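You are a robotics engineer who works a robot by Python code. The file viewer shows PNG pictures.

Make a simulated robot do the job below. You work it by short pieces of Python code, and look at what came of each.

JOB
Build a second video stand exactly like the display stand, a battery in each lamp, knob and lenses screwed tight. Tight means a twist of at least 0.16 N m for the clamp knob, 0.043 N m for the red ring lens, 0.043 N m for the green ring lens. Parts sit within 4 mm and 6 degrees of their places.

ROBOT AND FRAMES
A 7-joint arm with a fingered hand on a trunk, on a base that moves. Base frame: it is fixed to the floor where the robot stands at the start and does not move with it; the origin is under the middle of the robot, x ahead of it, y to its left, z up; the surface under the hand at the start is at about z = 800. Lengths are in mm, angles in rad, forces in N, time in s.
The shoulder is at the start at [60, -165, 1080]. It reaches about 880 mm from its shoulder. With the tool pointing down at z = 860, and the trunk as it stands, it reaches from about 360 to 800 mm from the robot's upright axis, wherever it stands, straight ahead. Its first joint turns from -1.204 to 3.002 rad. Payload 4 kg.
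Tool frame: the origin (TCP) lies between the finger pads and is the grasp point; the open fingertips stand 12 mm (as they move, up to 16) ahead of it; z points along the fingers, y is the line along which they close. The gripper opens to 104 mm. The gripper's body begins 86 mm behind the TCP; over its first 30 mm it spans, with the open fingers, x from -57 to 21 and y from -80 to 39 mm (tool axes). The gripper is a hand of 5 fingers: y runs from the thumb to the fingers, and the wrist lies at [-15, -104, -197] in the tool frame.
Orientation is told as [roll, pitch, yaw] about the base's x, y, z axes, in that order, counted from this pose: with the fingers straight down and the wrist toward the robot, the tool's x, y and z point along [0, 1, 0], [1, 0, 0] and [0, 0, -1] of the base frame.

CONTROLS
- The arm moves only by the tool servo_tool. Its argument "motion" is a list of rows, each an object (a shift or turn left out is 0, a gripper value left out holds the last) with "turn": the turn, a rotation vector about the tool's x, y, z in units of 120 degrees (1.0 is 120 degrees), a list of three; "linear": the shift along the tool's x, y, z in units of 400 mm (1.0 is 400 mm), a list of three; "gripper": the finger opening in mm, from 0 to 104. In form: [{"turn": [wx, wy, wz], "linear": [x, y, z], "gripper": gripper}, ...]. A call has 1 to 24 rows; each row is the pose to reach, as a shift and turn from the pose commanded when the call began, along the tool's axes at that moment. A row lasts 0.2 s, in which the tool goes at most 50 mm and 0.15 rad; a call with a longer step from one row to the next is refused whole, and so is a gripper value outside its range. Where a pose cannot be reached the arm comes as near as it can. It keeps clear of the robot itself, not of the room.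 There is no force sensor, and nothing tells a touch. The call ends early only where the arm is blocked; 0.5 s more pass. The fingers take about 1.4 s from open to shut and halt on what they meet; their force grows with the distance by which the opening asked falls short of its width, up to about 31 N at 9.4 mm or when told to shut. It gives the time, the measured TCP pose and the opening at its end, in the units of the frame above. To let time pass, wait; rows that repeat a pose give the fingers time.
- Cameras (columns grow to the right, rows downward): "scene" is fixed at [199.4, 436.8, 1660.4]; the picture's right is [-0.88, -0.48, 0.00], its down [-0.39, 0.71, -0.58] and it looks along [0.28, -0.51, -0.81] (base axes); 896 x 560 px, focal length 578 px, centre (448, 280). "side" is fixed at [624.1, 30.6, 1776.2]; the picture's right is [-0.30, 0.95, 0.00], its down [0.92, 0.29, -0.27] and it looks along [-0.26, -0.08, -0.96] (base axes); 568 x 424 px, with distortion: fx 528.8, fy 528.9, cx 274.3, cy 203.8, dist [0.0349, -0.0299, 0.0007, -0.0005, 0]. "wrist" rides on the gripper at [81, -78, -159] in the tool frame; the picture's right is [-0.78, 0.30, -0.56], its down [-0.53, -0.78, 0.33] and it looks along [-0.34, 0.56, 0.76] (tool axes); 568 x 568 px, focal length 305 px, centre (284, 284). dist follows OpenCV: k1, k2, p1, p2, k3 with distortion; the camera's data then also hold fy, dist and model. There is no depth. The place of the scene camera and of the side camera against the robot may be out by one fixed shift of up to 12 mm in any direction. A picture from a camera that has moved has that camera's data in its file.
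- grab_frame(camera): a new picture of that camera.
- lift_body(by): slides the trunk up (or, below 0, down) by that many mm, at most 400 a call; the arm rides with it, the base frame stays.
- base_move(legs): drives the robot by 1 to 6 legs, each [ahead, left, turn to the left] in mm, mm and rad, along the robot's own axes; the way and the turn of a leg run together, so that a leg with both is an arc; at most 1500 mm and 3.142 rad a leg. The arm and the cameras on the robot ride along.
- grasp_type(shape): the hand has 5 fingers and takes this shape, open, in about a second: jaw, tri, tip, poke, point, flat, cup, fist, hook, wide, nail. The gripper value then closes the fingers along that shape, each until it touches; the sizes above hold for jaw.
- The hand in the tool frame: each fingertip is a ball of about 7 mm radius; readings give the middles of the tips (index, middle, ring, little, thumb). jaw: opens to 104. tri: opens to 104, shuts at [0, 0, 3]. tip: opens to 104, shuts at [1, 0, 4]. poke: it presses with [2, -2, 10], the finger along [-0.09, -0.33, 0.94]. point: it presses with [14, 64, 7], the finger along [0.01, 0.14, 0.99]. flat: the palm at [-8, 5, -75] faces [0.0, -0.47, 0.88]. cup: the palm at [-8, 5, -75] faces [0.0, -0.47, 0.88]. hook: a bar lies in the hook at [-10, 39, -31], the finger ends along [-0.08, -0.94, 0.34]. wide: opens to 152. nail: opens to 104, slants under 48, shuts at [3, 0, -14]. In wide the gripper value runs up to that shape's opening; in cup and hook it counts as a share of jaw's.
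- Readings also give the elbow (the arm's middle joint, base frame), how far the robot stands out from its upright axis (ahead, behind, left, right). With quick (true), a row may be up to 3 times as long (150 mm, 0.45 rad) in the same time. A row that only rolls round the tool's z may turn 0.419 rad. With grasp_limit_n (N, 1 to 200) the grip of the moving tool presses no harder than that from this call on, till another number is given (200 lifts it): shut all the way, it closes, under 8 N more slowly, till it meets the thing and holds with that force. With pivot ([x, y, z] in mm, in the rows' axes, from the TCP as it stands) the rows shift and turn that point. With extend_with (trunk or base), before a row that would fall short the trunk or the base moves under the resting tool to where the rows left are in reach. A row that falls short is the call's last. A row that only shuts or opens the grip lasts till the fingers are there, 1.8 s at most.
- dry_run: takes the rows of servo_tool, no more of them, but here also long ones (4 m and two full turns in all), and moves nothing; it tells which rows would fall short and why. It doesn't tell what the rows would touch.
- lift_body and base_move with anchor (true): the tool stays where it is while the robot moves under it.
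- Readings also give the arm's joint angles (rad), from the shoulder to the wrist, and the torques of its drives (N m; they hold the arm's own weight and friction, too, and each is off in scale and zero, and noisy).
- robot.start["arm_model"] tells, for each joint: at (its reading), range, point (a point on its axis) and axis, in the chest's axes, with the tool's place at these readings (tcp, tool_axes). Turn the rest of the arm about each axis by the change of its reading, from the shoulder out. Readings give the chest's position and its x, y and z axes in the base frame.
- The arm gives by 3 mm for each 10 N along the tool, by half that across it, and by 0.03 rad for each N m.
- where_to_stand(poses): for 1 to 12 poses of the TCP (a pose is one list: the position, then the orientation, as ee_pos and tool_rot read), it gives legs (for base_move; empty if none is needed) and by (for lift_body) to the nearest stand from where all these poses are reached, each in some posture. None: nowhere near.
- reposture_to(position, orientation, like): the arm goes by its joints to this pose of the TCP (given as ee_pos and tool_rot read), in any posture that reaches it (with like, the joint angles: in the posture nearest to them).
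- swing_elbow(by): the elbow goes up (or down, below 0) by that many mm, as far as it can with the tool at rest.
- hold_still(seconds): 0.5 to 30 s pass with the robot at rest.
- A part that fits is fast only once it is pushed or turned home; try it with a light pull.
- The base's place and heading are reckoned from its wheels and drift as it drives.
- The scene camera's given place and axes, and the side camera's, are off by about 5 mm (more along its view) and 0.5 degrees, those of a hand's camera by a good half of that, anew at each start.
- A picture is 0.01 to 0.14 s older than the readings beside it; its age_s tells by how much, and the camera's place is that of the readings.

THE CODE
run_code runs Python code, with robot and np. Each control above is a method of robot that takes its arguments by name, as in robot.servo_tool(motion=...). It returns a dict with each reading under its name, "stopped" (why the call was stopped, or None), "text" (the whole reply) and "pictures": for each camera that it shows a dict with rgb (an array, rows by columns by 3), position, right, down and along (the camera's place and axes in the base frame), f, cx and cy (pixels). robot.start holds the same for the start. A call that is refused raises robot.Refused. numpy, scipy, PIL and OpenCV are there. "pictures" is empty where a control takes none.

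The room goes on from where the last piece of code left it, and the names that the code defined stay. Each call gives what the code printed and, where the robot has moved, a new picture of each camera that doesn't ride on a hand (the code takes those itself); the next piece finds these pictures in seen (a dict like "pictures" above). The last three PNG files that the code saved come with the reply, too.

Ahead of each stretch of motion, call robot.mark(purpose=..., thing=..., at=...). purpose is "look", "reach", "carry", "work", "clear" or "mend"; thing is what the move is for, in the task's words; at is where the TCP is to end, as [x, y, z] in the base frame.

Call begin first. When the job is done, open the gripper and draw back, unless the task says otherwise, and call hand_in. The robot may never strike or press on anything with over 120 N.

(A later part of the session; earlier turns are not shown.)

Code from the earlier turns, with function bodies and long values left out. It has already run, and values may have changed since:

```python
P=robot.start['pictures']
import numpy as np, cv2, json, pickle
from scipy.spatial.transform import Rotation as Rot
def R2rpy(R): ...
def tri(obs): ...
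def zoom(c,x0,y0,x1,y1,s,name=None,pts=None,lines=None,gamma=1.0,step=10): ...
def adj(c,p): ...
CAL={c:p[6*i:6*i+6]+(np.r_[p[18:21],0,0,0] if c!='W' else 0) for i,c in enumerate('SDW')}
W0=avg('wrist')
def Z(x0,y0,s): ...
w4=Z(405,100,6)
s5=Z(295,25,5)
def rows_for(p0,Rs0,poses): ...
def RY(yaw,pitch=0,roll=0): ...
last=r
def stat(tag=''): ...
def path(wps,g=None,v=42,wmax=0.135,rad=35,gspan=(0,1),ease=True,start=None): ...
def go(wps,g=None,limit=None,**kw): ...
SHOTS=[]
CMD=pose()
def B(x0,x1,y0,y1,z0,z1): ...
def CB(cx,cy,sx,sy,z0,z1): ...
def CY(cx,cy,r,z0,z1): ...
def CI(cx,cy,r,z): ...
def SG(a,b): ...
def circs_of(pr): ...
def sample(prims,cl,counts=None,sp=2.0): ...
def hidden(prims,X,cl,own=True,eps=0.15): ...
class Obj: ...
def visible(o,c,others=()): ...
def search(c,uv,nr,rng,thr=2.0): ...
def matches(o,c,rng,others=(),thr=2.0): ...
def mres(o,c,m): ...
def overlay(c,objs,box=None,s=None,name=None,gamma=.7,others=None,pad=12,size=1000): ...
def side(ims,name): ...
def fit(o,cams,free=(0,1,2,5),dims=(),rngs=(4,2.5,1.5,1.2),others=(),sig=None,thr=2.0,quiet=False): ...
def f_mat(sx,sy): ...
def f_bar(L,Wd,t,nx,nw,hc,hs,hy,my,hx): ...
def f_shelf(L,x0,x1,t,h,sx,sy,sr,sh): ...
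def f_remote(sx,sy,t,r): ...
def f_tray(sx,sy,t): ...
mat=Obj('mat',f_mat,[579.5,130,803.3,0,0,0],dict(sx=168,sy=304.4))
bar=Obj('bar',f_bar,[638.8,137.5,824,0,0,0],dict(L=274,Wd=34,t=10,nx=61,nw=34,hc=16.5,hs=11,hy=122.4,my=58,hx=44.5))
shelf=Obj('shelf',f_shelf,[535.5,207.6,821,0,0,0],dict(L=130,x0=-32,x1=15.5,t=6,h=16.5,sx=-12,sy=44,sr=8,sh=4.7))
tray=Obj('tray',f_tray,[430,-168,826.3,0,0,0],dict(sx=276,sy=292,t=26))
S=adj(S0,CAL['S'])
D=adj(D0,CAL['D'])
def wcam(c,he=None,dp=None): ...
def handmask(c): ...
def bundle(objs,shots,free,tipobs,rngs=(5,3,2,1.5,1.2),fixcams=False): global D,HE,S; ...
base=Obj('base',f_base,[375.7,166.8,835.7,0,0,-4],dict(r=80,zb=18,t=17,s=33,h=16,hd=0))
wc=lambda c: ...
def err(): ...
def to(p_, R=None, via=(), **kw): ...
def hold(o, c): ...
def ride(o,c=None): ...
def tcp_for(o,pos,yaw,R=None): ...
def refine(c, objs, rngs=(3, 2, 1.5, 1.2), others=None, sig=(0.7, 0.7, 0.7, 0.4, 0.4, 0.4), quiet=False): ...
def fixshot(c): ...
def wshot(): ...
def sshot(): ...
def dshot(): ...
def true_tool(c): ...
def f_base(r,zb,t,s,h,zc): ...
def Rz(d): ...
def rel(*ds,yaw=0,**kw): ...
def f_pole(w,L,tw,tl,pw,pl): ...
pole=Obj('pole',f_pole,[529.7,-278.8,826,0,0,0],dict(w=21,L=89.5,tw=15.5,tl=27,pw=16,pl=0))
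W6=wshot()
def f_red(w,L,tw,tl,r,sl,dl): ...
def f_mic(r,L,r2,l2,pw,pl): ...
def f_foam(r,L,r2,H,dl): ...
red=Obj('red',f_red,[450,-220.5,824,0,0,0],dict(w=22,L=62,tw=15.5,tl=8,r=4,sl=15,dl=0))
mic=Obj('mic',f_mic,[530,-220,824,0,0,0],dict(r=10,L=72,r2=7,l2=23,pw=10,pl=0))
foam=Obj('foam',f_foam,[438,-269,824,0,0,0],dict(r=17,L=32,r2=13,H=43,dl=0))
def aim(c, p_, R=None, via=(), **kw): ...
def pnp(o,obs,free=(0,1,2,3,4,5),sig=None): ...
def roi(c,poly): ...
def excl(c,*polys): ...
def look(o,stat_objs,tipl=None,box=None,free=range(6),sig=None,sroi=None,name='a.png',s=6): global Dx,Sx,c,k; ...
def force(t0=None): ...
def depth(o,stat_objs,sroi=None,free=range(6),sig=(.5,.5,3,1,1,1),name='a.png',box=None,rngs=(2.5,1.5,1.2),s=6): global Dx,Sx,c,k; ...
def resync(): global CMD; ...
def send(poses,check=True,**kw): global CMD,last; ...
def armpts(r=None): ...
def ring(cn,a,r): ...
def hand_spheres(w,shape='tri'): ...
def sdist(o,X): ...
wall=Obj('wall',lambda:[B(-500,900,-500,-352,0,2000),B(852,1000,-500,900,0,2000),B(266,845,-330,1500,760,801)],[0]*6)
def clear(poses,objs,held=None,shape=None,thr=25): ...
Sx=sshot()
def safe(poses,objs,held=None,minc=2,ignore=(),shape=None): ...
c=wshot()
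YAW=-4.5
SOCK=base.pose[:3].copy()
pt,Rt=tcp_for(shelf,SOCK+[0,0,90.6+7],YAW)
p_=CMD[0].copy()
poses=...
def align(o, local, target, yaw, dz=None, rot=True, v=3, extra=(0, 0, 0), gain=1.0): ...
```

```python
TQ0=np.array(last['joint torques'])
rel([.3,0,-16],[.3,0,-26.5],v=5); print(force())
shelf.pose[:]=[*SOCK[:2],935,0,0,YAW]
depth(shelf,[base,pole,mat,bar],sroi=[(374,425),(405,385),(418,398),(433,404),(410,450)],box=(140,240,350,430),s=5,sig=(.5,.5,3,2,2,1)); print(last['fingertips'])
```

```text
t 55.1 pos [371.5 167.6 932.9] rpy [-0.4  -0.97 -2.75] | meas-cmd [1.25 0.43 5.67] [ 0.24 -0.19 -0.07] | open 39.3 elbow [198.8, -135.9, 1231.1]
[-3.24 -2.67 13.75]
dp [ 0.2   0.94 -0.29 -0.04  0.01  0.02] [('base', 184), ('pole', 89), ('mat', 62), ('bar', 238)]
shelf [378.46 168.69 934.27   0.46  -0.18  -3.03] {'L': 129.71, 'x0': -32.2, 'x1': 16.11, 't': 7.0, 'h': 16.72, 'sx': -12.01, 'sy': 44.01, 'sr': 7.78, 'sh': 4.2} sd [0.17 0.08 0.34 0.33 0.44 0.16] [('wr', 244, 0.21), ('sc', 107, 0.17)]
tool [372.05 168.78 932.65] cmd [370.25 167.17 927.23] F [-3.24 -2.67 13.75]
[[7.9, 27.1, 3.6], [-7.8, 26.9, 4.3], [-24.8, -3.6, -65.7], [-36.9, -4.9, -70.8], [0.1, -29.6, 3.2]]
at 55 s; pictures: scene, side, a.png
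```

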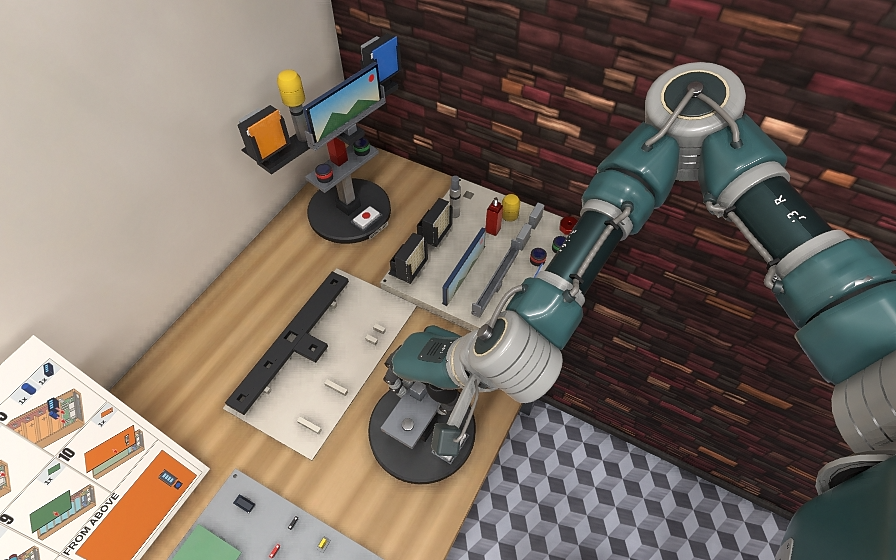

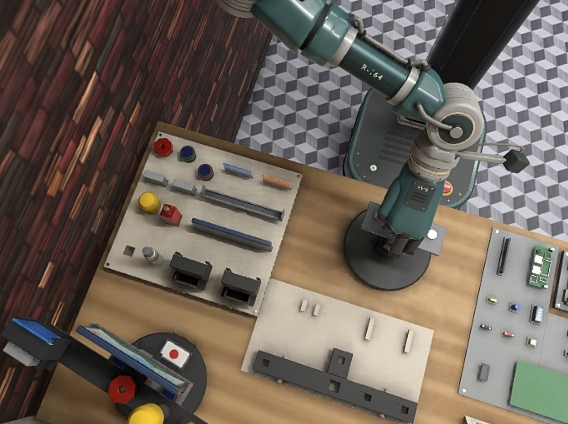

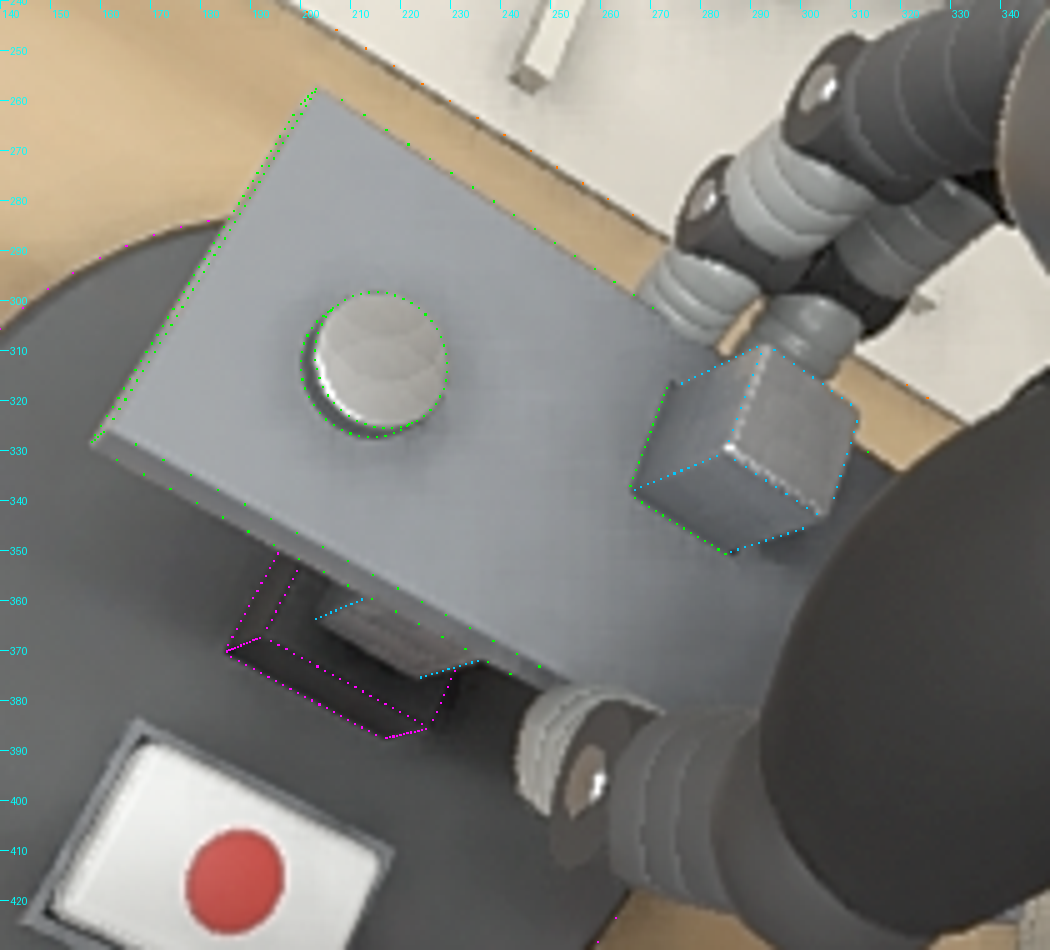

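```python
rel([.6,.6,9],v=4)
depth(shelf,[base,pole,mat,bar],sroi=[(374,425),(405,385),(418,398),(433,404),(410,450)],box=(140,240,350,430),s=5,sig=(.5,.5,3,2,2,1)); print(last['fingertips'])
```

```text
t 56.1 pos [371.7 166.4 935.5] rpy [-0.63 -0.52 -2.75] | meas-cmd [ 0.85 -1.37 -0.73] [ 0.03  0.28 -0.08] | open 38.8 elbow [198.1, -136.4, 1228.8]
dp [ 0.69  0.98 -1.02  0.    0.    0.06] [('base', 177), ('pole', 88), ('mat', 63), ('bar', 239)]
shelf [378.47 168.65 934.15   0.61  -0.09  -3.  ] {'L': 129.71, 'x0': -32.2, 'x1': 16.11, 't': 7.0, 'h': 16.72, 'sx': -12.01, 'sy': 44.01, 'sr': 7.78, 'sh': 4.2} sd [0.17 0.07 0.34 0.33 0.43 0.15] [('wr', 243, 0.17), ('sc', 106, 0.21)]
tool [372.09 168.59 933.96] cmd [370.85 167.77 936.23] F [-1.74 -0.76 -4.42]
[[8.4, 27.2, 4.6], [-7.8, 26.9, 4.3], [-24.8, -3.6, -65.7], [-36.9, -4.9, -70.8], [0.1, -29.6, 3.2]]
at 56 s; pictures: scene, side, a.png
```

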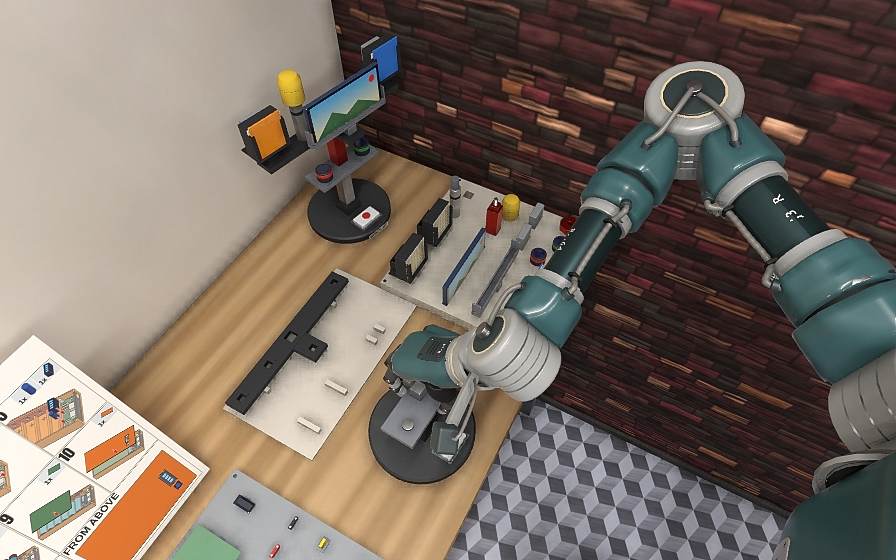

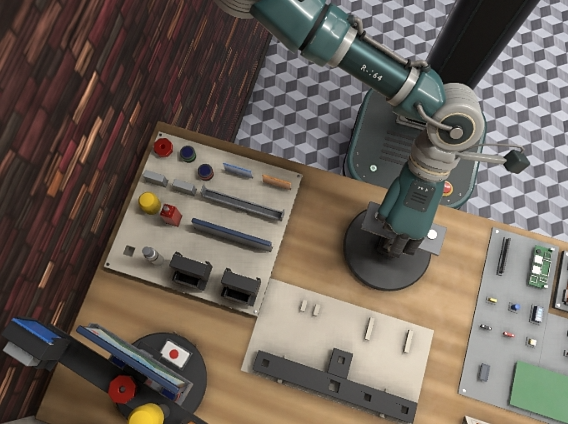

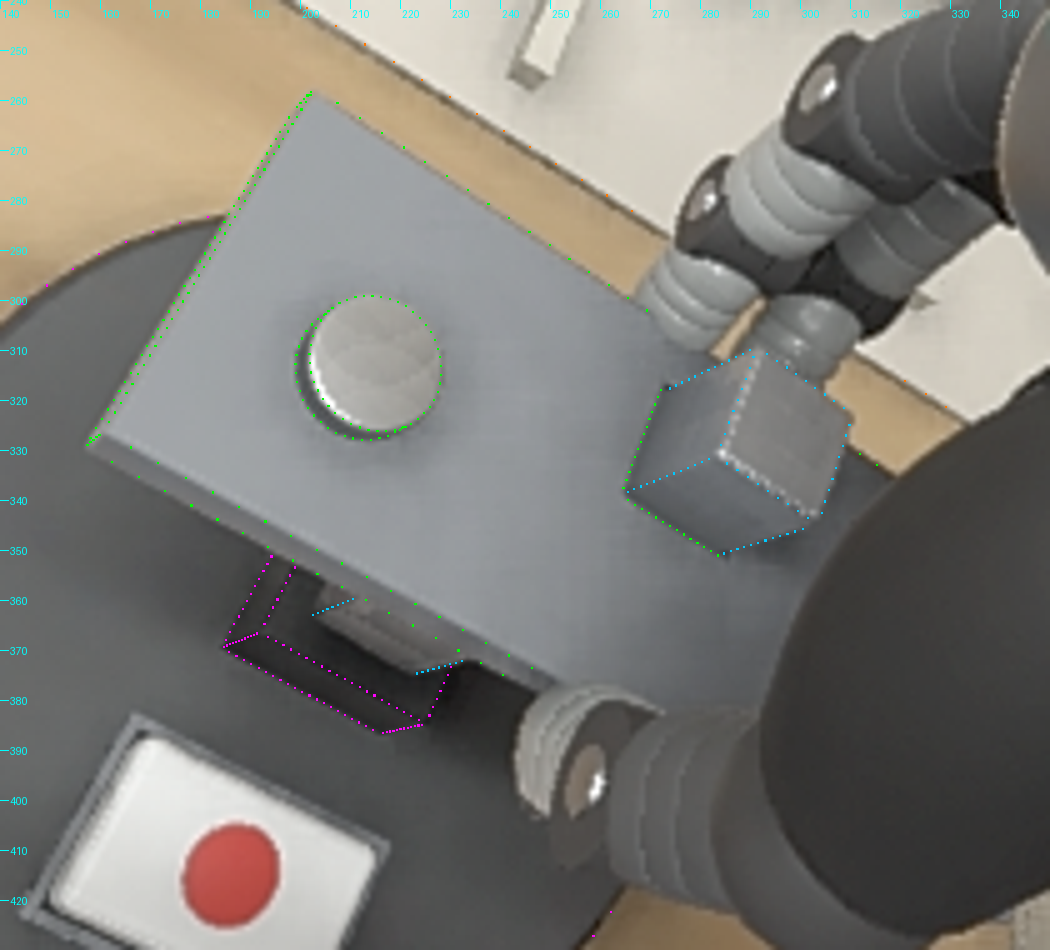

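```python
shelf.pose[3:5]=0; shelf.pose[5]=-3.0
def f_lens(r,H,z0,z1,rg): return [CY(0,0,r,0,H-1),CI(0,0,r+.2,z0),CI(0,0,r+.2,z1),CI(0,0,rg,H)]
lr=Obj('red lens',f_lens,[348.5,-194,824,0,0,0],dict(r=14,H=20.5,z0=9.5,z1=16,rg=11))
lg=Obj('green lens',f_lens,[324.3,-238.3,824,0,0,0],dict(r=14,H=20.5,z0=9.5,z1=16,rg=11))
dg=Obj('disp green',f_lens,[702,-188,934,0,0,0],dict(r=14,H=20.5,z0=9.5,z1=16,rg=11))
pnp(dg,[(wc(W6),[0,0,20.5],Z(60,40,5)(1046,285)),(S,[0,0,20.5],s5(332,585)),(wc(W0),[0,0,20.5],w4(325,872))],free=(0,1,2))
fit(dg,[wc(W6),wc(W0)],free=(0,1,2),dims=('r','z0','z1','rg','H'),rngs=(2,1.5,1.2))
for o in (lr,lg): o.dims.update(dg.dims); fit(o,[S,D],free=(0,1,2),rngs=(2,1.5,1.2))
side([overlay(wc(W6),[dg]),overlay(S,[lr,lg],size=600)],'a.png')
for nm,loc in (('red',[-12,44,19]),('green',[-12,-44,19])):
    ps=shelf.w(loc); print(nm,ps)
    for sg in (1,-1):
        rows=[(ps,RY(sg*a)) for a in range(0,200,10)]
        print(sg,robot.dry_run(motion=rows_for(*CMD,rows))['text'].split('\n')[0][:330])
```

```text
disp green [ 700.59 -186.94  934.31    0.      0.      0.  ] {'r': 14.0, 'H': 20.5, 'z0': 9.5, 'z1': 16.0, 'rg': 11.0} [-0.1 -0.  -0.6 -0.   0.3  0.7]
disp green [ 699.63 -186.66  935.36    0.      0.      0.  ] {'r': 13.71, 'H': 20.02, 'z0': 10.55, 'z1': 15.74, 'rg': 10.35} sd [0.63 0.11 0.44 0.09 0.23 0.24 0.16 0.24] [('wr', 211, 0.17), ('wr', 82, 0.35)]
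red lens [ 349.22 -193.09  824.59    0.      0.      0.  ] {'r': 13.71, 'H': 20.02, 'z0': 10.55, 'z1': 15.74, 'rg': 10.35} sd [0.17 0.28 0.53] [('sc', 105, 0.19), ('si', 96, 0.18)]
green lens [ 325.04 -236.91  824.24    0.      0.      0.  ] {'r': 13.71, 'H': 20.02, 'z0': 10.55, 'z1': 15.74, 'rg': 10.35} sd [0.18 0.3  0.54] [('sc', 100, 0.2), ('si', 91, 0.18)]
red [368.79 213.22 953.15]
1 would fall short: row 19, 20 (row 19: joint 3, 7 at its end (1 is at the shoulder); short by 2.0 mm and 1.047 rad; another posture of the arm reaches the last pose; with extend_with the robot looks for a place from which the rows are in reach)
-1 would fall short: row 14, 15, 16, 17, 18, 19, 20 (row 14: joint 3, 7 at its end (1 is at the shoulder); short by 2.0 mm and 0.175 rad; another posture of the arm reaches the last pose; with extend_with the robot looks for a place from which the rows are in reach)
green [364.19 125.34 953.15]
1 would fall short: row 19, 20 (row 19: joint 3, 7 at its end (1 is at the shoulder); short by 2.0 mm and 1.065 rad; another posture of the arm reaches the last pose; with extend_with the robot looks for a place from which the rows are in reach)
-1 would fall short: row 14, 15, 16, 17, 18, 19, 20 (row 14: joint 3, 7 at its end (1 is at the shoulder); short by 2.0 mm and 0.192 rad; another posture of the arm reaches the last pose; with extend_with the robot looks for a place from which the rows are in reach)
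at 56 s; pictures: scene, side, a.png
```

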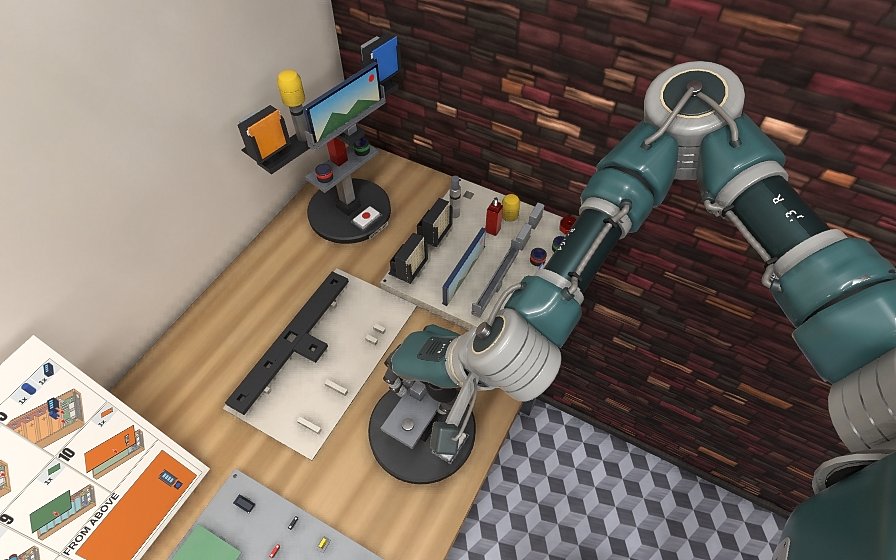

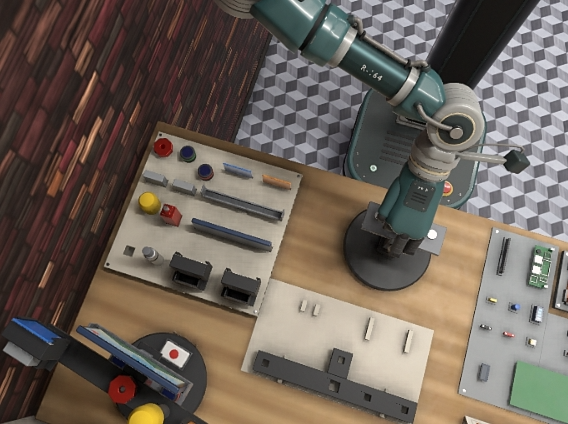

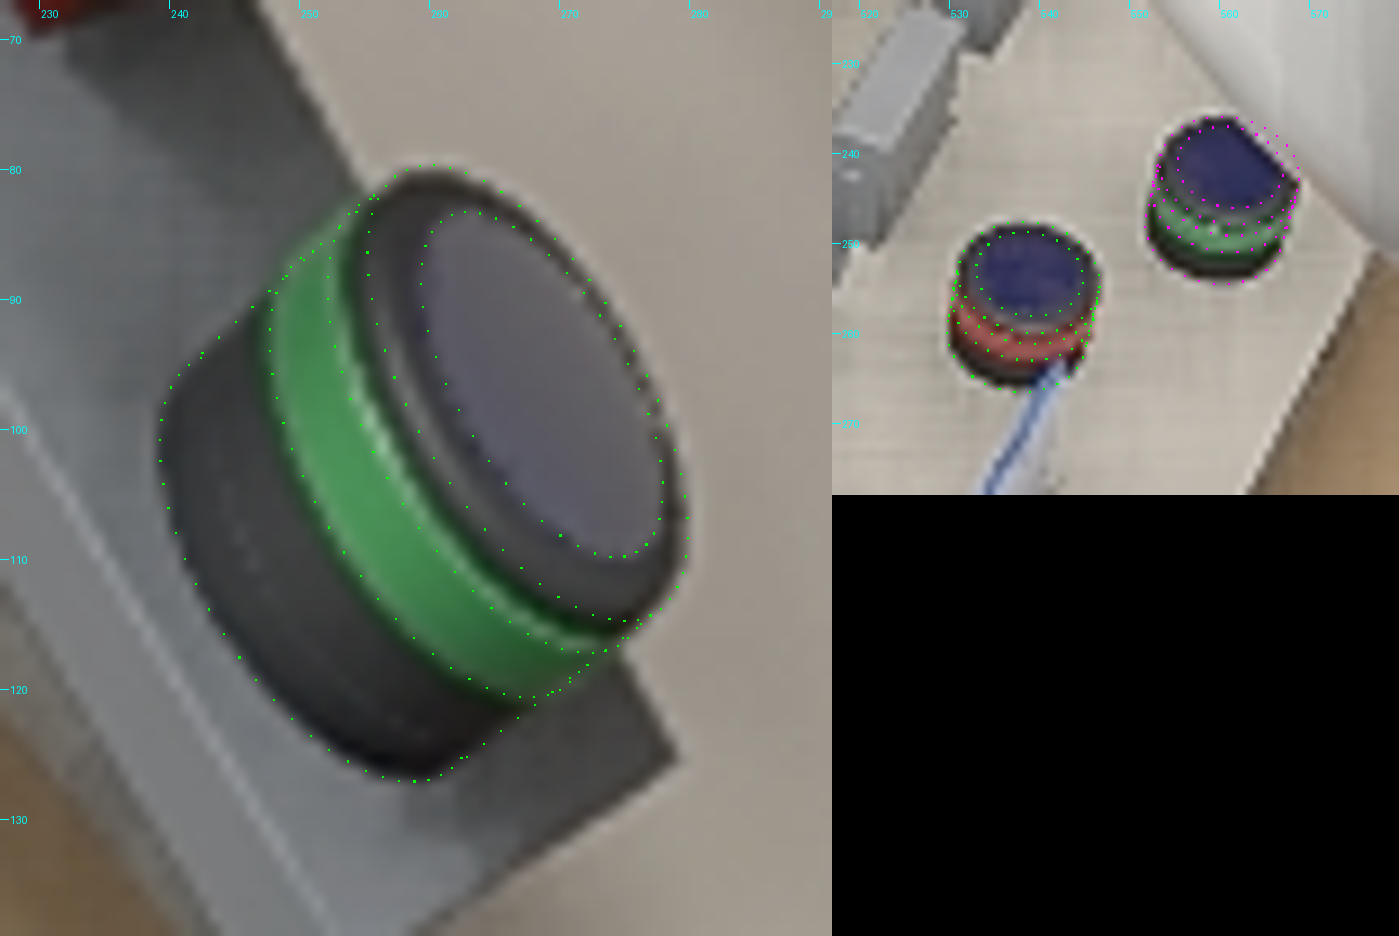

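```python
def f_box(sx,sy,H,dl): return [CB(0,0,sx,sy,-H-dl,0)]
def f_lamp(t,w,H,pd,pw,ph,fd,rh,nk,nl,gw,gl,neck):
    pr=[CB(0,0,t,w,-H,0),B(t/2,t/2+pd,-pw/2,pw/2,-H,-H+ph),B(-t/2-fd,-t/2,-w/2,-w/2+6,-H,-H+rh),B(-t/2-fd,-t/2,w/2-6,w/2,-H,-H+rh)]
    if neck: pr+=[CB(0,0,nk,nk,-H-nl,-H),CB(0,0,gw,gw,-H-nl-gl,-H-nl)]
    return pr
def f_crad(w,L,h,eh,et,ew,nk,nl,gw,gl,neck):
    pr=[CB(0,0,w,L,0,h),CB(0,L/2-et/2,ew,et,h,eh),CB(0,-L/2+et/2,ew,et,h,eh),CB(0,0,nk,nk,-nl,0)]
    if neck: pr+=[CB(0,0,gw,gw,-nl-gl,-nl)]
    return pr
def f_knob(a,H,rh):
    R_=a/np.cos(np.pi/8); v=[(R_*np.cos(t),R_*np.sin(t)) for t in np.pi/8+np.arange(8)*np.pi/4]
    return [('cylx',)]+[SG((*v[i],z),(*v[(i+1)%8],z)) for i in range(8) for z in (0,H)]+[SG((*v[i],0),(*v[i],H)) for i in range(8)]+[CI(0,0,rh,H),('solid',0,0,a-.2,0,H)]
_hidden=hidden
def hidden(prims,X,cl,own=True,eps=0.15): return _hidden([('cyl',)+p_[1:] if p_[0]=='solid' else p_ for p_ in prims],X,cl,own,eps)
_sdist=sdist
def sdist(o,X):
    if any(p_[0]=='solid' for p_ in o.prims()):
        pr=[('cyl',p_[1],p_[2],p_[3]*1.06,p_[4],p_[5]) for p_ in o.prims() if p_[0]=='solid']; return _sdist(Obj('t',lambda:pr,o.pose),X)
    return _sdist(o,X)
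S_,D_=adj(P['scene'],CAL['S']),adj(P['side'],CAL['D']); S_['cam']='scene'; D_['cam']='side'
bat1=Obj('bat1',f_box,[389,-277.5,855,0,0,0],dict(sx=14,sy=38,H=31,dl=0)); bat2=Obj('bat2',f_box,[389,-219.5,855,0,0,0],dict(sx=14,sy=38,H=31,dl=0))
fb=Obj('blue filter',f_box,[331.5,-135.5,865,0,0,0],dict(sx=2.5,sy=54,H=41,dl=0)); fo=Obj('orange filter',f_box,[331.5,-60.5,865,0,0,0],dict(sx=2.5,sy=54,H=41,dl=0))
phone=Obj('phone',f_box,[450,-105,874,0,0,0],dict(sx=8.5,sy=145,H=50,dl=0))
LD=dict(t=20,w=59,H=58,pd=18,pw=45,ph=30,fd=6,rh=46,nk=16,nl=18,gw=10,gl=16,neck=0)
lampA=Obj('lampA',f_lamp,[530.5,-60,902.5,0,0,0],LD); lampB=Obj('lampB',f_lamp,[530.5,-151,902.5,0,0,0],LD)
crad=Obj('cradle',f_crad,[389.7,-105,840,0,0,0],dict(w=15,L=152,h=12,eh=30,et=2.5,ew=15,nk=16,nl=16,gw=10,gl=16,neck=0))
knob=Obj('knob',f_knob,[327,-287,824,0,0,0],dict(a=17,H=18,rh=4.5))
TR=[bat1,bat2,fb,fo,phone,lampA,lampB,crad,knob]
overlay(S_,TR,(380,190,595,340),6,'a.png',others=TR+[red,lr,lg]); overlay(D_,TR,(135,130,305,315),6,'b.png',others=TR)
```

```text
at 56 s; pictures: a.png, b.png
```

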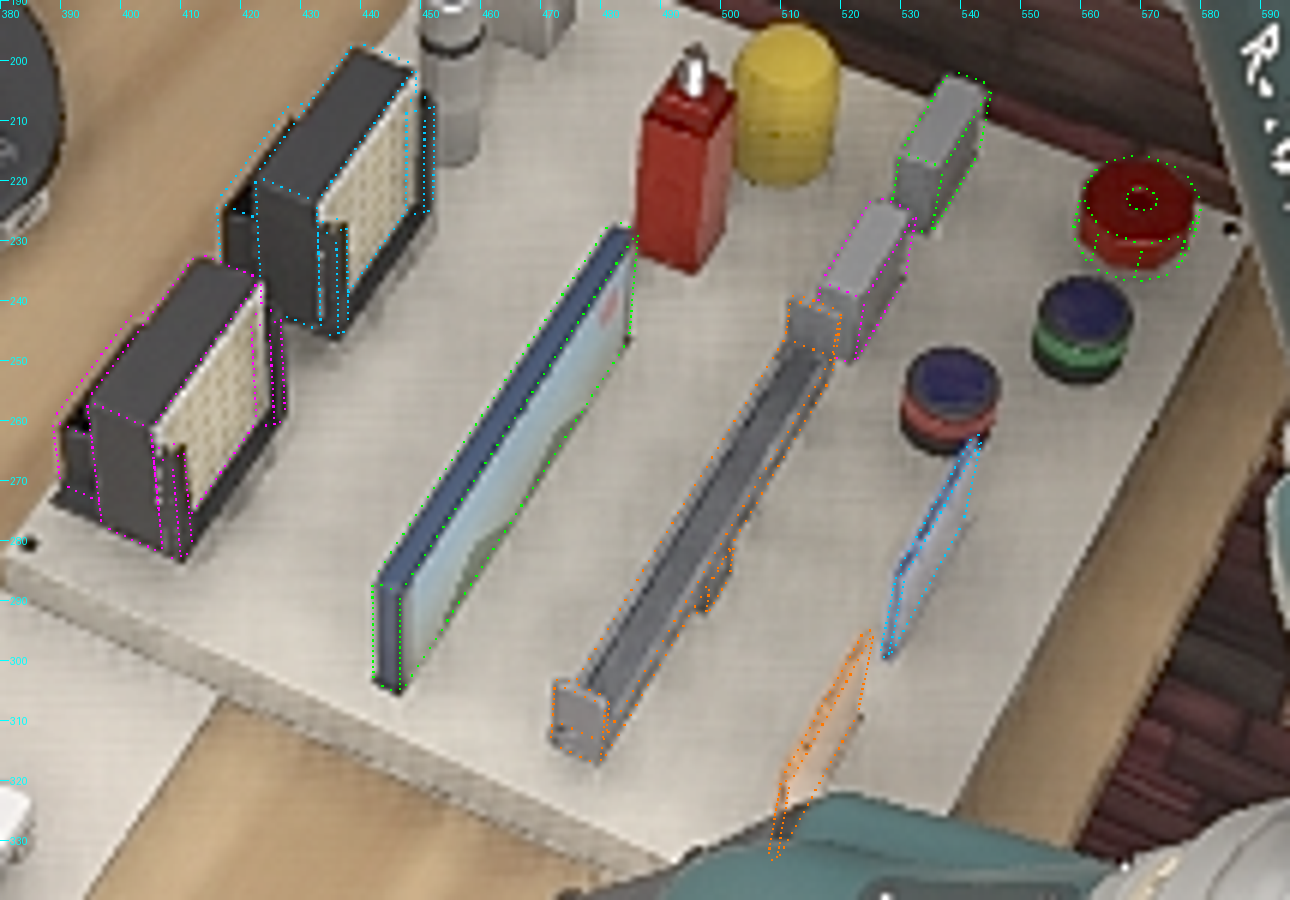

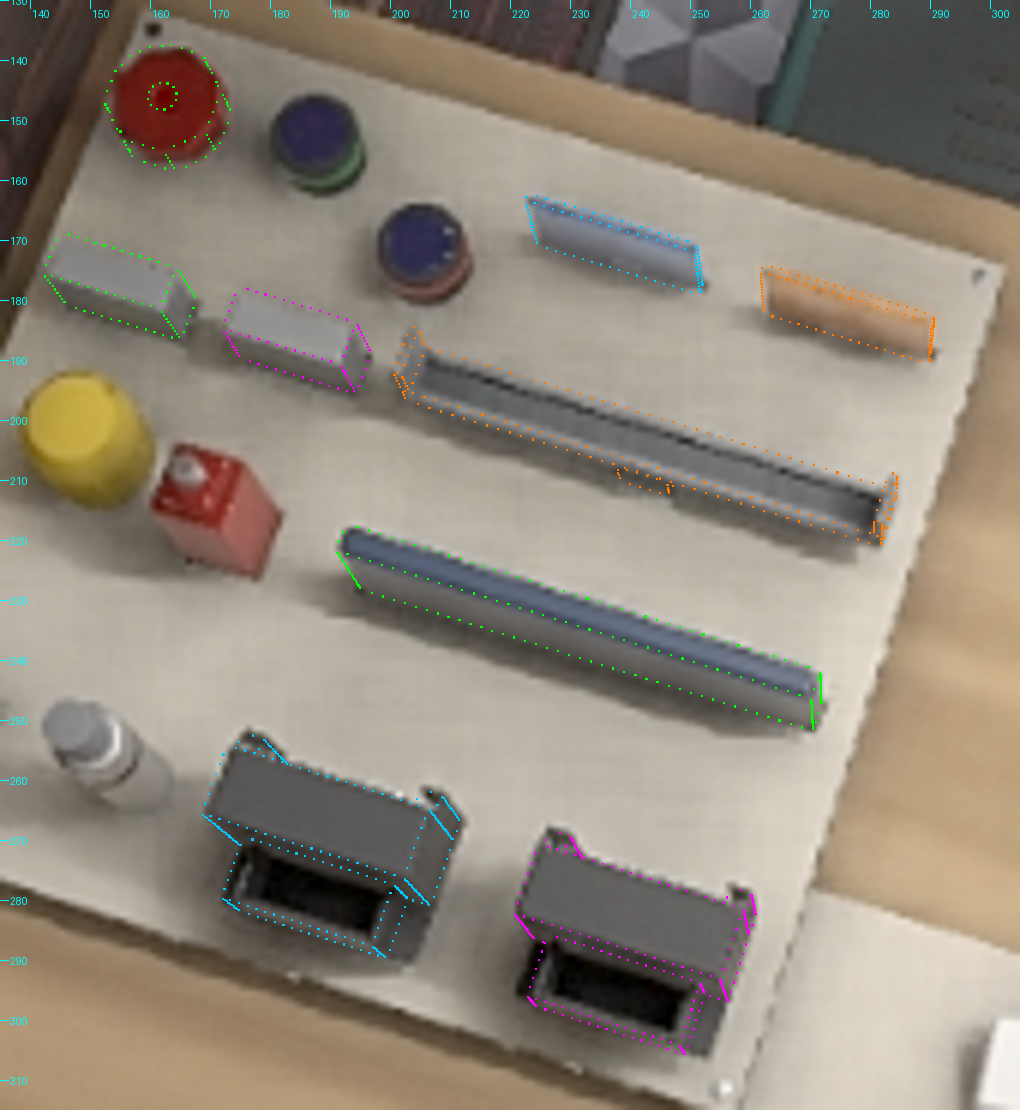

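```python
i=[s_['id'] for s_ in SHOTS if s_.get('cmd') is not None and abs(s_['cmd'][0][2]-965.23)<.1][0]
cw=SHOTS[i]; cs_=adj(SHOTS[i+1],CAL['S']); tt=true_tool(cw)
for n,a,b in (('dip',(281,280),(389.5,379.5)),('pip',(304,257),(383.9,369.7)),('thumb ip',(256.5,396),(441.5,401))):
    X,r=tri([(wc(cw),np.array(a)),(cs_,np.array(b))]); print(n,tt[1].T@(X-tt[0]),r)
print(cw['tips'])
knob.dims.update(a=15.5,H=14); knob.pose[:3]=[327.5,-286,826]
fit(knob,[S_,D_],free=(0,1,2,5),dims=('a','H'),rngs=(3,2,1.5),sig=[3,3,3,20,3,3])
for o in (bat1,bat2): fit(o,[S_,D_],free=(0,1,2),dims=('sx','sy'),rngs=(2,1.5))
for o in (fb,fo,phone): fit(o,[S_,D_],free=(0,1,2),dims=('sy',),rngs=(2,1.5))
side([overlay(S_,[knob]),overlay(D_,[knob])],'a.png')
```

```text
dip [ 16.95  34.72 -11.06] [array([0.1, 0.1]), array([-0. ,  0.1])]
pip [ 18.88  39.77 -35.92] [array([0.2, 0.1]), array([-0.1,  0.1])]
thumb ip [  4.66 -35.74  -8.09] [array([ 0.1, -0.9]), array([0.4, 0.1])]
[[  8.2  27.2   4.4]
 [ -8.1  27.5   3.6]
 [-25.1  -5.  -64.8]
 [-36.9  -4.9 -70.8]
 [ -0.3 -29.4   3.4]]
knob [ 327.49 -285.58  829.5     0.      0.      4.92] {'a': 16.54, 'H': 12.42, 'rh': 4.5} sd [0.26 0.49 1.   1.93 0.24 1.01] [('sc', 74, 0.28), ('si', 68, 0.3)]
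bat1 [ 389.93 -276.58  853.82    0.      0.      0.  ] {'sx': 13.77, 'sy': 37.94, 'H': 31.0, 'dl': 0.0} sd [0.21 0.54 0.73 0.42 0.78] [('sc', 72, 0.2), ('si', 73, 0.24)]
bat2 [ 389.84 -219.88  852.61    0.      0.      0.  ] {'sx': 12.62, 'sy': 37.68, 'H': 31.0, 'dl': 0.0} sd [0.19 0.64 0.76 0.4  1.15] [('sc', 76, 0.25), ('si', 66, 0.2)]
blue filter [ 331.7  -134.71  864.95    0.      0.      0.  ] {'sx': 2.5, 'sy': 53.06, 'H': 41.0, 'dl': 0.0} sd [0.17 0.28 0.92 0.56] [('sc', 94, 0.17), ('si', 83, 0.38)]
orange filter [331.63 -60.   866.54   0.     0.     0.  ] {'sx': 2.5, 'sy': 52.07, 'H': 41.0, 'dl': 0.0} sd [0.16 0.27 0.83 0.54] [('sc', 89, 0.22), ('si', 78, 0.25)]
phone [ 449.8  -104.6   871.58    0.      0.      0.  ] {'sx': 8.5, 'sy': 143.75, 'H': 50.0, 'dl': 0.0} sd [0.1  0.3  0.39 0.6 ] [('sc', 178, 0.19), ('si', 157, 0.24)]
at 56 s; pictures: a.png
```

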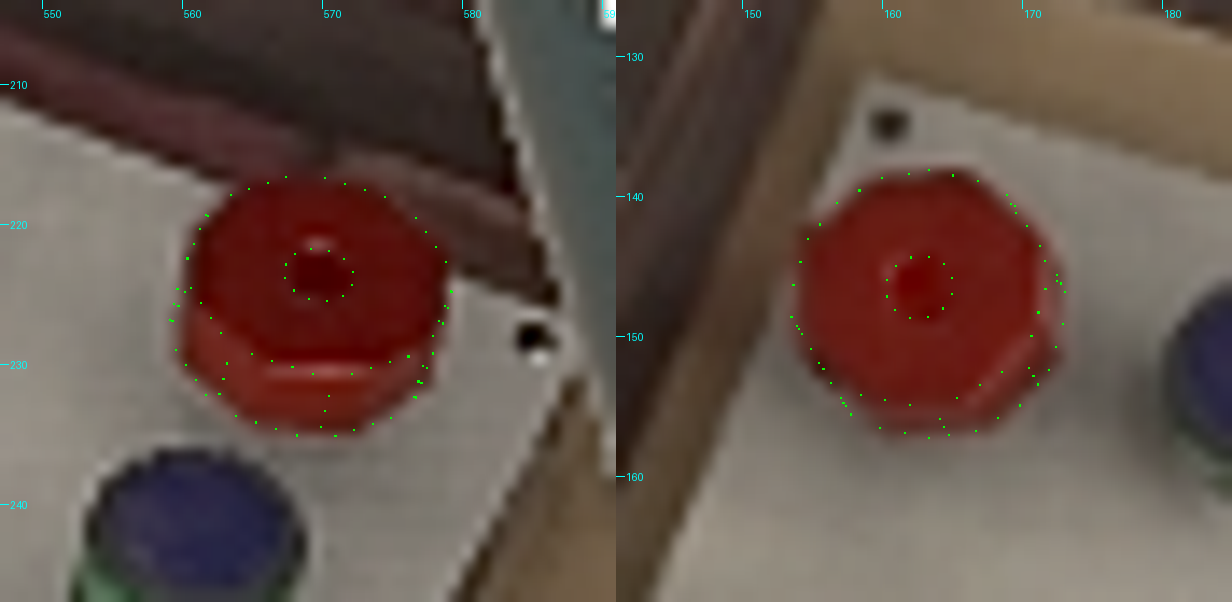

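```python
def hand_spheres(w,shape='tri'):
    s=[('wrist',-15,-104,-197,56),('flange',-15,-68,-150,34),('cam',88,-88,-172,25),('brk',45,-82,-163,13),('thb',0,-48,-75,24),('th3',0,-max(w/2+22,42),-45,15),('th2',0,-max(w/2+20,30),-25,11),('thip',0,-w/2-15.5,-8,10),('th',0,-w/2-8.5,3,8.5)]
    for x in (0,-34):
        for y,z in ((-40,-122),(-15,-100),(12,-80)): s.append(('body',x,y,z,24))
    for x in ((9,-9) if shape=='tri' else (6,-11,-28,-43) if shape=='jaw' else (1,)):
        y=w/2+7.3; f=(104-w)/65; s+=[('tip',x,y,4,6.6),('dist',x,y+4.2*f,-3.5,7.8),('dip',x*1.05,y+8.5*f,-11.3,8.5),('mid',x*1.1,y+11*f,-23,8.5),('pip',x*1.15,y+14*f-2,-36,9.5)]
    if shape!='jaw': s+=[('ring',-26,-6,-58,8),('ringd',-27,8,-48,8.5),('ringp',-28,28,-48,9.5),('lit',-44,20,-55,9)]
    return [a[0] for a in s],np.array([a[1:] for a in s],float)
def gclear(p_,R,w,objs,shape='tri'):
    n,s=hand_spheres(w,shape); X=s[:,:3]@R.T+p_; out=[]
    for o in objs:
        d=sdist(o,X)-s[:,3]; j=d.argmin(); out.append((round(float(d[j]),1),o.name,n[j]))
    return sorted(out)[:2]
ALL=TR+[red,mic,foam,lr,lg,wall]
for o in (lr,lg):
    print(o.name)
    for y in range(-100,61,20): print('  ',y,gclear(o.w([0,0,17.5]),RY(y),38,[a for a in ALL if a is not o]))
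```

```text
red lens
   -100 [(-2.7, 'green lens', 'dist'), (12.1, 'blue filter', 'th2')]
   -80 [(-1.3, 'blue filter', 'th2'), (2.7, 'green lens', 'dist')]
   -60 [(-8.7, 'blue filter', 'th2'), (0.2, 'bat2', 'dip')]
   -40 [(-6.8, 'bat2', 'dip'), (2.2, 'blue filter', 'th2')]
   -20 [(-3.7, 'bat2', 'dip'), (6.3, 'cradle', 'dist')]
   0 [(-7.7, 'bat2', 'dip'), (-6.3, 'cradle', 'mid')]
   20 [(-4.8, 'cradle', 'dip'), (2.5, 'bat2', 'dist')]
   40 [(-7.9, 'cradle', 'dip'), (0.6, 'green lens', 'thip')]
   60 [(-2.9, 'green lens', 'thip'), (-1.0, 'cradle', 'dip')]
green lens
   -100 [(-4.5, 'knob', 'dist'), (-0.7, 'red lens', 'thip')]
   -80 [(-4.4, 'knob', 'dist'), (9.0, 'red lens', 'thip')]
   -60 [(-4.3, 'knob', 'dist'), (20.6, 'red lens', 'thip')]
   -40 [(2.3, 'knob', 'dist'), (17.3, 'bat1', 'mid')]
   -20 [(12.7, 'knob', 'tip'), (14.0, 'bat2', 'dip')]
   0 [(14.0, 'red lens', 'dist'), (15.1, 'bat2', 'dip')]
   20 [(3.6, 'red lens', 'dist'), (9.4, 'wall', 'wrist')]
   40 [(-19.3, 'wall', 'wrist'), (-2.8, 'red lens', 'dist')]
   60 [(-38.5, 'wall', 'wrist'), (-0.3, 'red lens', 'dist')]
at 56 s; pictures: none, as the robot has not moved
```

```python
for nm,loc in (('green',[-12,-44,17.5]),('red',[-12,44,17.5])):
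    print(nm,[(y,gclear(shelf.w(loc),RY(y),26,[pole])[0][0],gclear(shelf.w(loc),RY(y),37,[pole])[0][0]) for y in range(-120,171,15)])
print([(y,gclear(lr.w([0,0,17.5]),RY(y),38,[a for a in ALL if a not in (lr,lg)])[0]) for y in range(-120,-70,10)])
BUILT=[base,pole,shelf]
robot.mark(purpose='clear',thing='lens shelf',at=[372,168,975])
p1=np.array([371.5,168.2,933.5]); send([(p1,CMD[1],None),(p1,CMD[1],62)]); stat()
Rg=RY(-10); pg=lg.w([0,0,17.5])+Rg@[0,1.5,0]
poses=safe(path([(p1+[0,0,50],CMD[1]),([345,40,975],RY(-6)),(pg+[0,25,90],Rg),(pg+[0,0,55],Rg),(pg+[0,0,25],Rg)],g=42,gspan=(.2,1)),ALL+BUILT,ignore=['shelf'])
robot.mark(purpose='reach',thing='green ring lens',at=[float(v) for v in pg])
send(poses); stat()
c=wshot(); Sx=sshot(); Dx=dshot(); W10=c
overlay(wc(c),[lg,lr,bat1,bat2,fb,crad,red,foam,mic,lampB,phone,tray],(0,0,568,568),2,'a.png')
```

```text
green [(-120, 2.1, -1.9), (-105, 0.1, -3.6), (-90, 1.2, -1.5), (-75, 6.8, 6.1), (-60, 13.9, 14.5), (-45, 21.1, 21.7), (-30, 26.8, 28.5), (-15, 24.8, 26.8), (0, 18.4, 19.5), (15, 11.9, 11.4), (30, 6.0, 4.3), (45, 2.9, -0.0), (60, 1.7, -2.3), (75, 3.6, 0.5), (90, 1.9, -2.0), (105, 2.3, -0.9), (120, 6.7, 6.5), (135, 13.3, 14.6), (150, 19.7, 21.7), (165, 25.5, 28.6)]
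red [(-120, 4.7, 3.7), (-105, 1.6, -2.5), (-90, 2.5, -1.0), (-75, 2.2, -1.7), (-60, 2.0, -1.6), (-45, 4.2, 1.9), (-30, 8.7, 7.4), (-15, 15.0, 15.1), (0, 21.7, 23.0), (15, 27.8, 30.2), (30, 24.7, 26.1), (45, 18.5, 19.2), (60, 11.2, 11.5), (75, 4.4, 3.2), (90, 0.0, -3.4), (105, 0.8, -3.1), (120, 3.8, -0.2), (135, 8.5, 5.9), (150, 14.9, 14.2), (165, 22.2, 22.9)]
[(-120, (5.7, 'cradle', 'thip')), (-110, (11.2, 'cradle', 'thip')), (-100, (12.1, 'blue filter', 'th2')), (-90, (5.4, 'blue filter', 'th2')), (-80, (-1.3, 'blue filter', 'th2'))]
 t 57.8 pos [373.2 168.1 932.1] rpy [-0.63 -0.57 -2.75] | meas-cmd [ 1.7 -0.1 -1.4] [ 0.03  0.23 -0.08] | open 62.0 elbow [196.6, -136.0, 1229.2]
14 rows; clearance {'pole': (16.2, 'tip', 0), 'shelf': (6.0, 'th', 0), 'green lens': (16.5, 'th', 13), 'bat1': (23.8, 'dist', 13), 'bat2': (21.7, 'dist', 13)}
 t 61.2 pos [ 328.2 -238.4  864.8] rpy [-0.23  0.17 -9.8 ] | meas-cmd [ 1.69 -1.23 -1.94] [-0.2   0.21  0.2 ] | open 41.5 elbow [-70.9, -246.5, 1193.6]
at 61 s; pictures: scene, side, a.png
```

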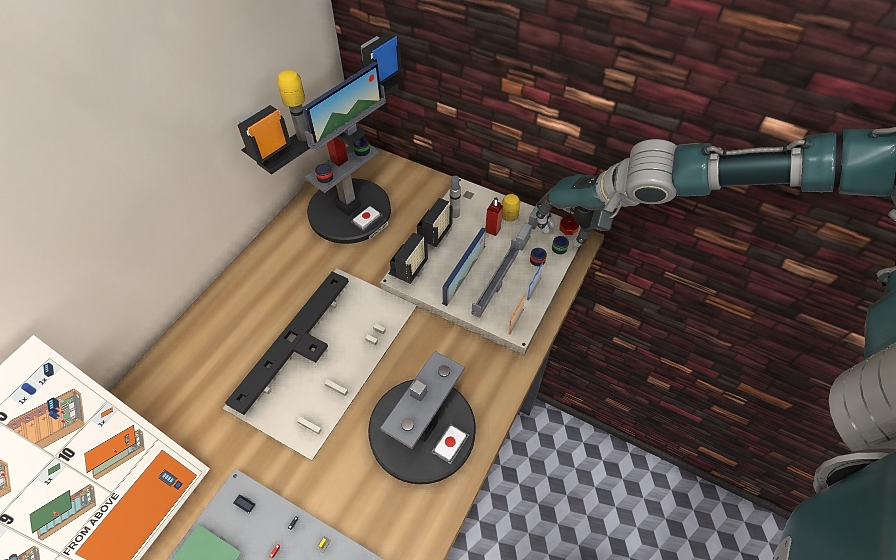

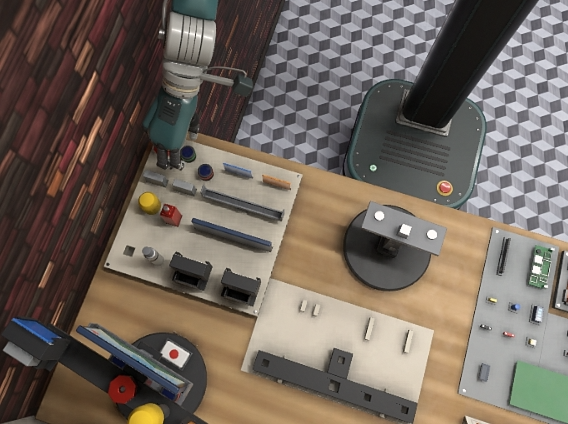

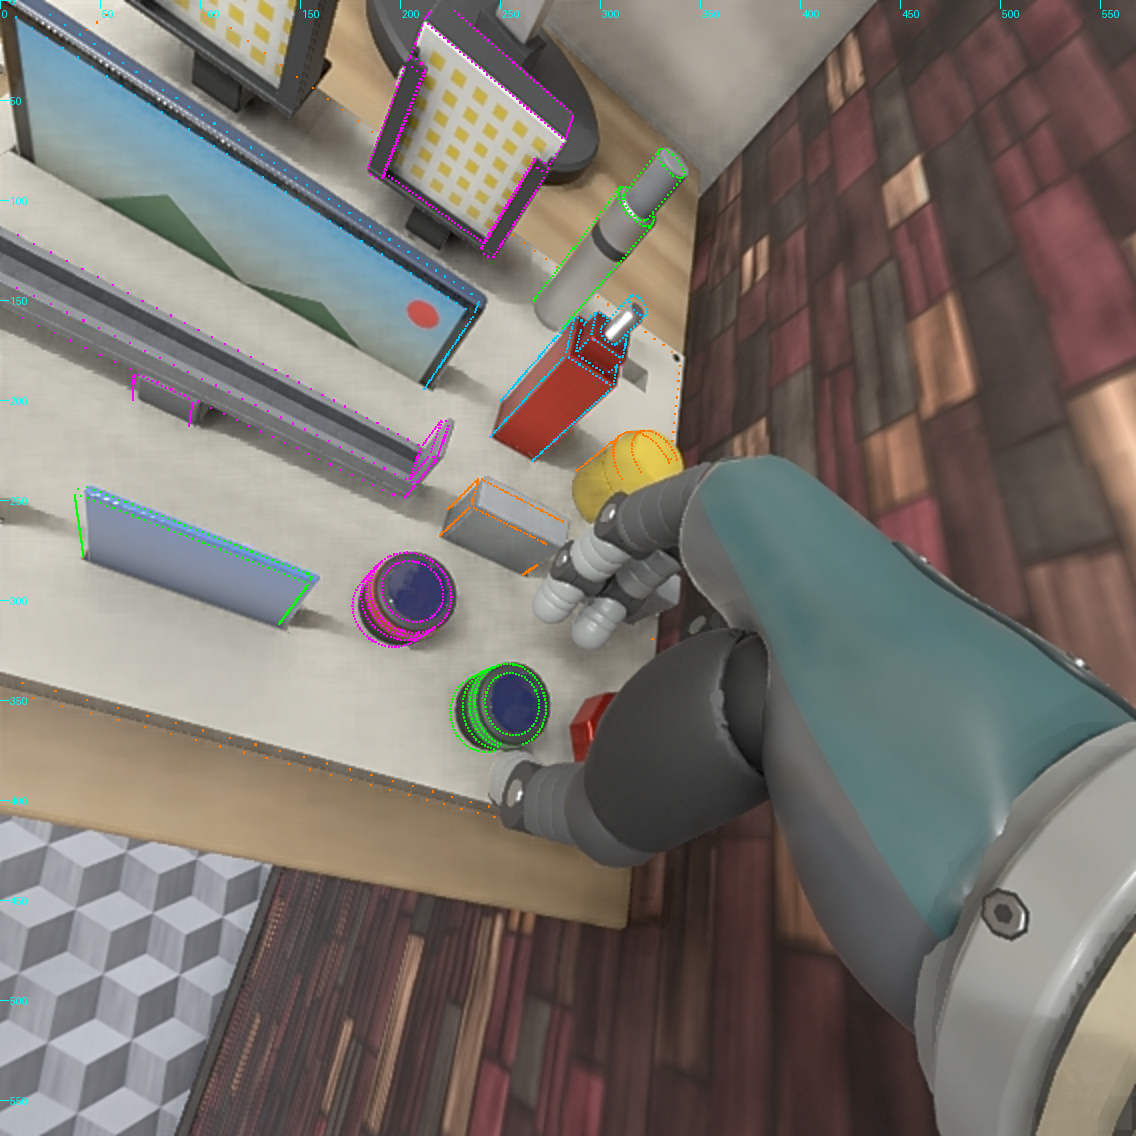

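```python
Sx['cam']='scene';Dx['cam']='side'
k=refine(c,[red,mic,foam,tray],others=ALL[:-1]+[tray])
oth=[o for o in ALL if o is not wall]
for o in (lr,lg): fit(o,[k,S_,D_],free=(0,1,2),rngs=(3,2,1.5,1.2),others=oth)
for o in (bat2,): fit(o,[k,S_,D_],free=(0,1,2),dims=('sx','sy'),rngs=(2,1.5),others=oth)
fit(fb,[k,S_,D_],free=(0,1,2,3),dims=('sy','sx'),rngs=(3,2,1.5),others=oth)
fit(phone,[k,S_,D_],free=(0,1,2),dims=('sy','sx'),rngs=(3,2,1.5),others=oth)
fit(crad,[k,S_,D_],free=(0,1,2,5),dims=('w','L','h','eh','ew','nk'),rngs=(3,2,1.5),others=oth)
fit(base,[Sx,Dx],free=(0,1,5),rngs=(2,1.5,1.2),others=BUILT)
fit(shelf,[Sx,Dx],free=range(6),rngs=(2,1.5,1.2),others=BUILT)
overlay(k,[lg,lr,bat2,fb,crad,phone],(0,80,300,400),4,'a.png',others=oth); zoom(k,60,0,310,140,5,'b.png',gamma=.7)
```

```text
dp [-0.82  1.18 -0.53  0.28  0.09  0.08] [('red', 231), ('mic', 159), ('foam', 67), ('tray', 72)]
red lens [ 349.22 -193.32  824.43    0.      0.      0.  ] {'r': 13.71, 'H': 20.02, 'z0': 10.55, 'z1': 15.74, 'rg': 10.35} sd [0.12 0.09 0.27] [('wr', 269, 0.23), ('sc', 105, 0.19), ('si', 95, 0.18)]
green lens [ 325.14 -237.01  824.23    0.      0.      0.  ] {'r': 13.71, 'H': 20.02, 'z0': 10.55, 'z1': 15.74, 'rg': 10.35} sd [0.1  0.16 0.32] [('wr', 233, 0.26), ('sc', 100, 0.15), ('si', 91, 0.16)]
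bat2 [ 389.9  -219.78  853.17    0.      0.      0.  ] {'sx': 12.9, 'sy': 37.05, 'H': 31.0, 'dl': 0.0} sd [0.18 0.22 0.27 0.16 0.4 ] [('wr', 162, 0.1), ('sc', 64, 0.28), ('si', 66, 0.21)]
blue filter [ 331.48 -135.08  865.36    0.44    0.      0.  ] {'sx': 2.0, 'sy': 53.46, 'H': 41.0, 'dl': 0.0} sd [0.17 0.1  0.43 0.29 0.18 0.09] [('wr', 203, 0.23), ('sc', 98, 0.22), ('si', 82, 0.39)]
phone [ 449.36 -105.31  874.17    0.      0.      0.  ] {'sx': 8.2, 'sy': 143.52, 'H': 50.0, 'dl': 0.0} sd [0.12 0.08 0.13 0.17 0.13] [('wr', 176, 0.16), ('sc', 179, 0.26), ('si', 159, 0.48)]
cradle [ 389.9  -104.8   839.6     0.      0.     -0.16] {'w': 12.67, 'L': 152.86, 'h': 12.27, 'eh': 30.75, 'et': 2.5, 'ew': 15.26, 'nk': 16.03, 'nl': 16.0, 'gw': 10.0, 'gl': 16.0, 'neck': 0.0} sd [0.11 0.08 0.21 0.07 0.12 0.19 0.18 0.48 0.38 0.18] [('wr', 234, 0.14), ('sc', 221, 0.48), ('si', 196, 0.33)]
base [378.42 168.52 836.57   0.     0.    -4.69] {'r': 79.76, 'zb': 22.76, 't': 10.26, 's': 33.39, 'h': 16.97, 'zc': 19.99} sd [0.11 0.11 1.24] [('sc', 168, 0.11), ('si', 140, 0.15)]
shelf [378.57 168.93 935.13   0.59  -0.28  -2.89] {'L': 129.71, 'x0': -32.2, 'x1': 16.11, 't': 7.0, 'h': 16.72, 'sx': -12.01, 'sy': 44.01, 'sr': 7.78, 'sh': 4.2} sd [0.09 0.12 0.3  0.33 0.79 0.12] [('sc', 256, 0.17), ('si', 215, 0.21)]
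at 61 s; pictures: a.png, b.png
```

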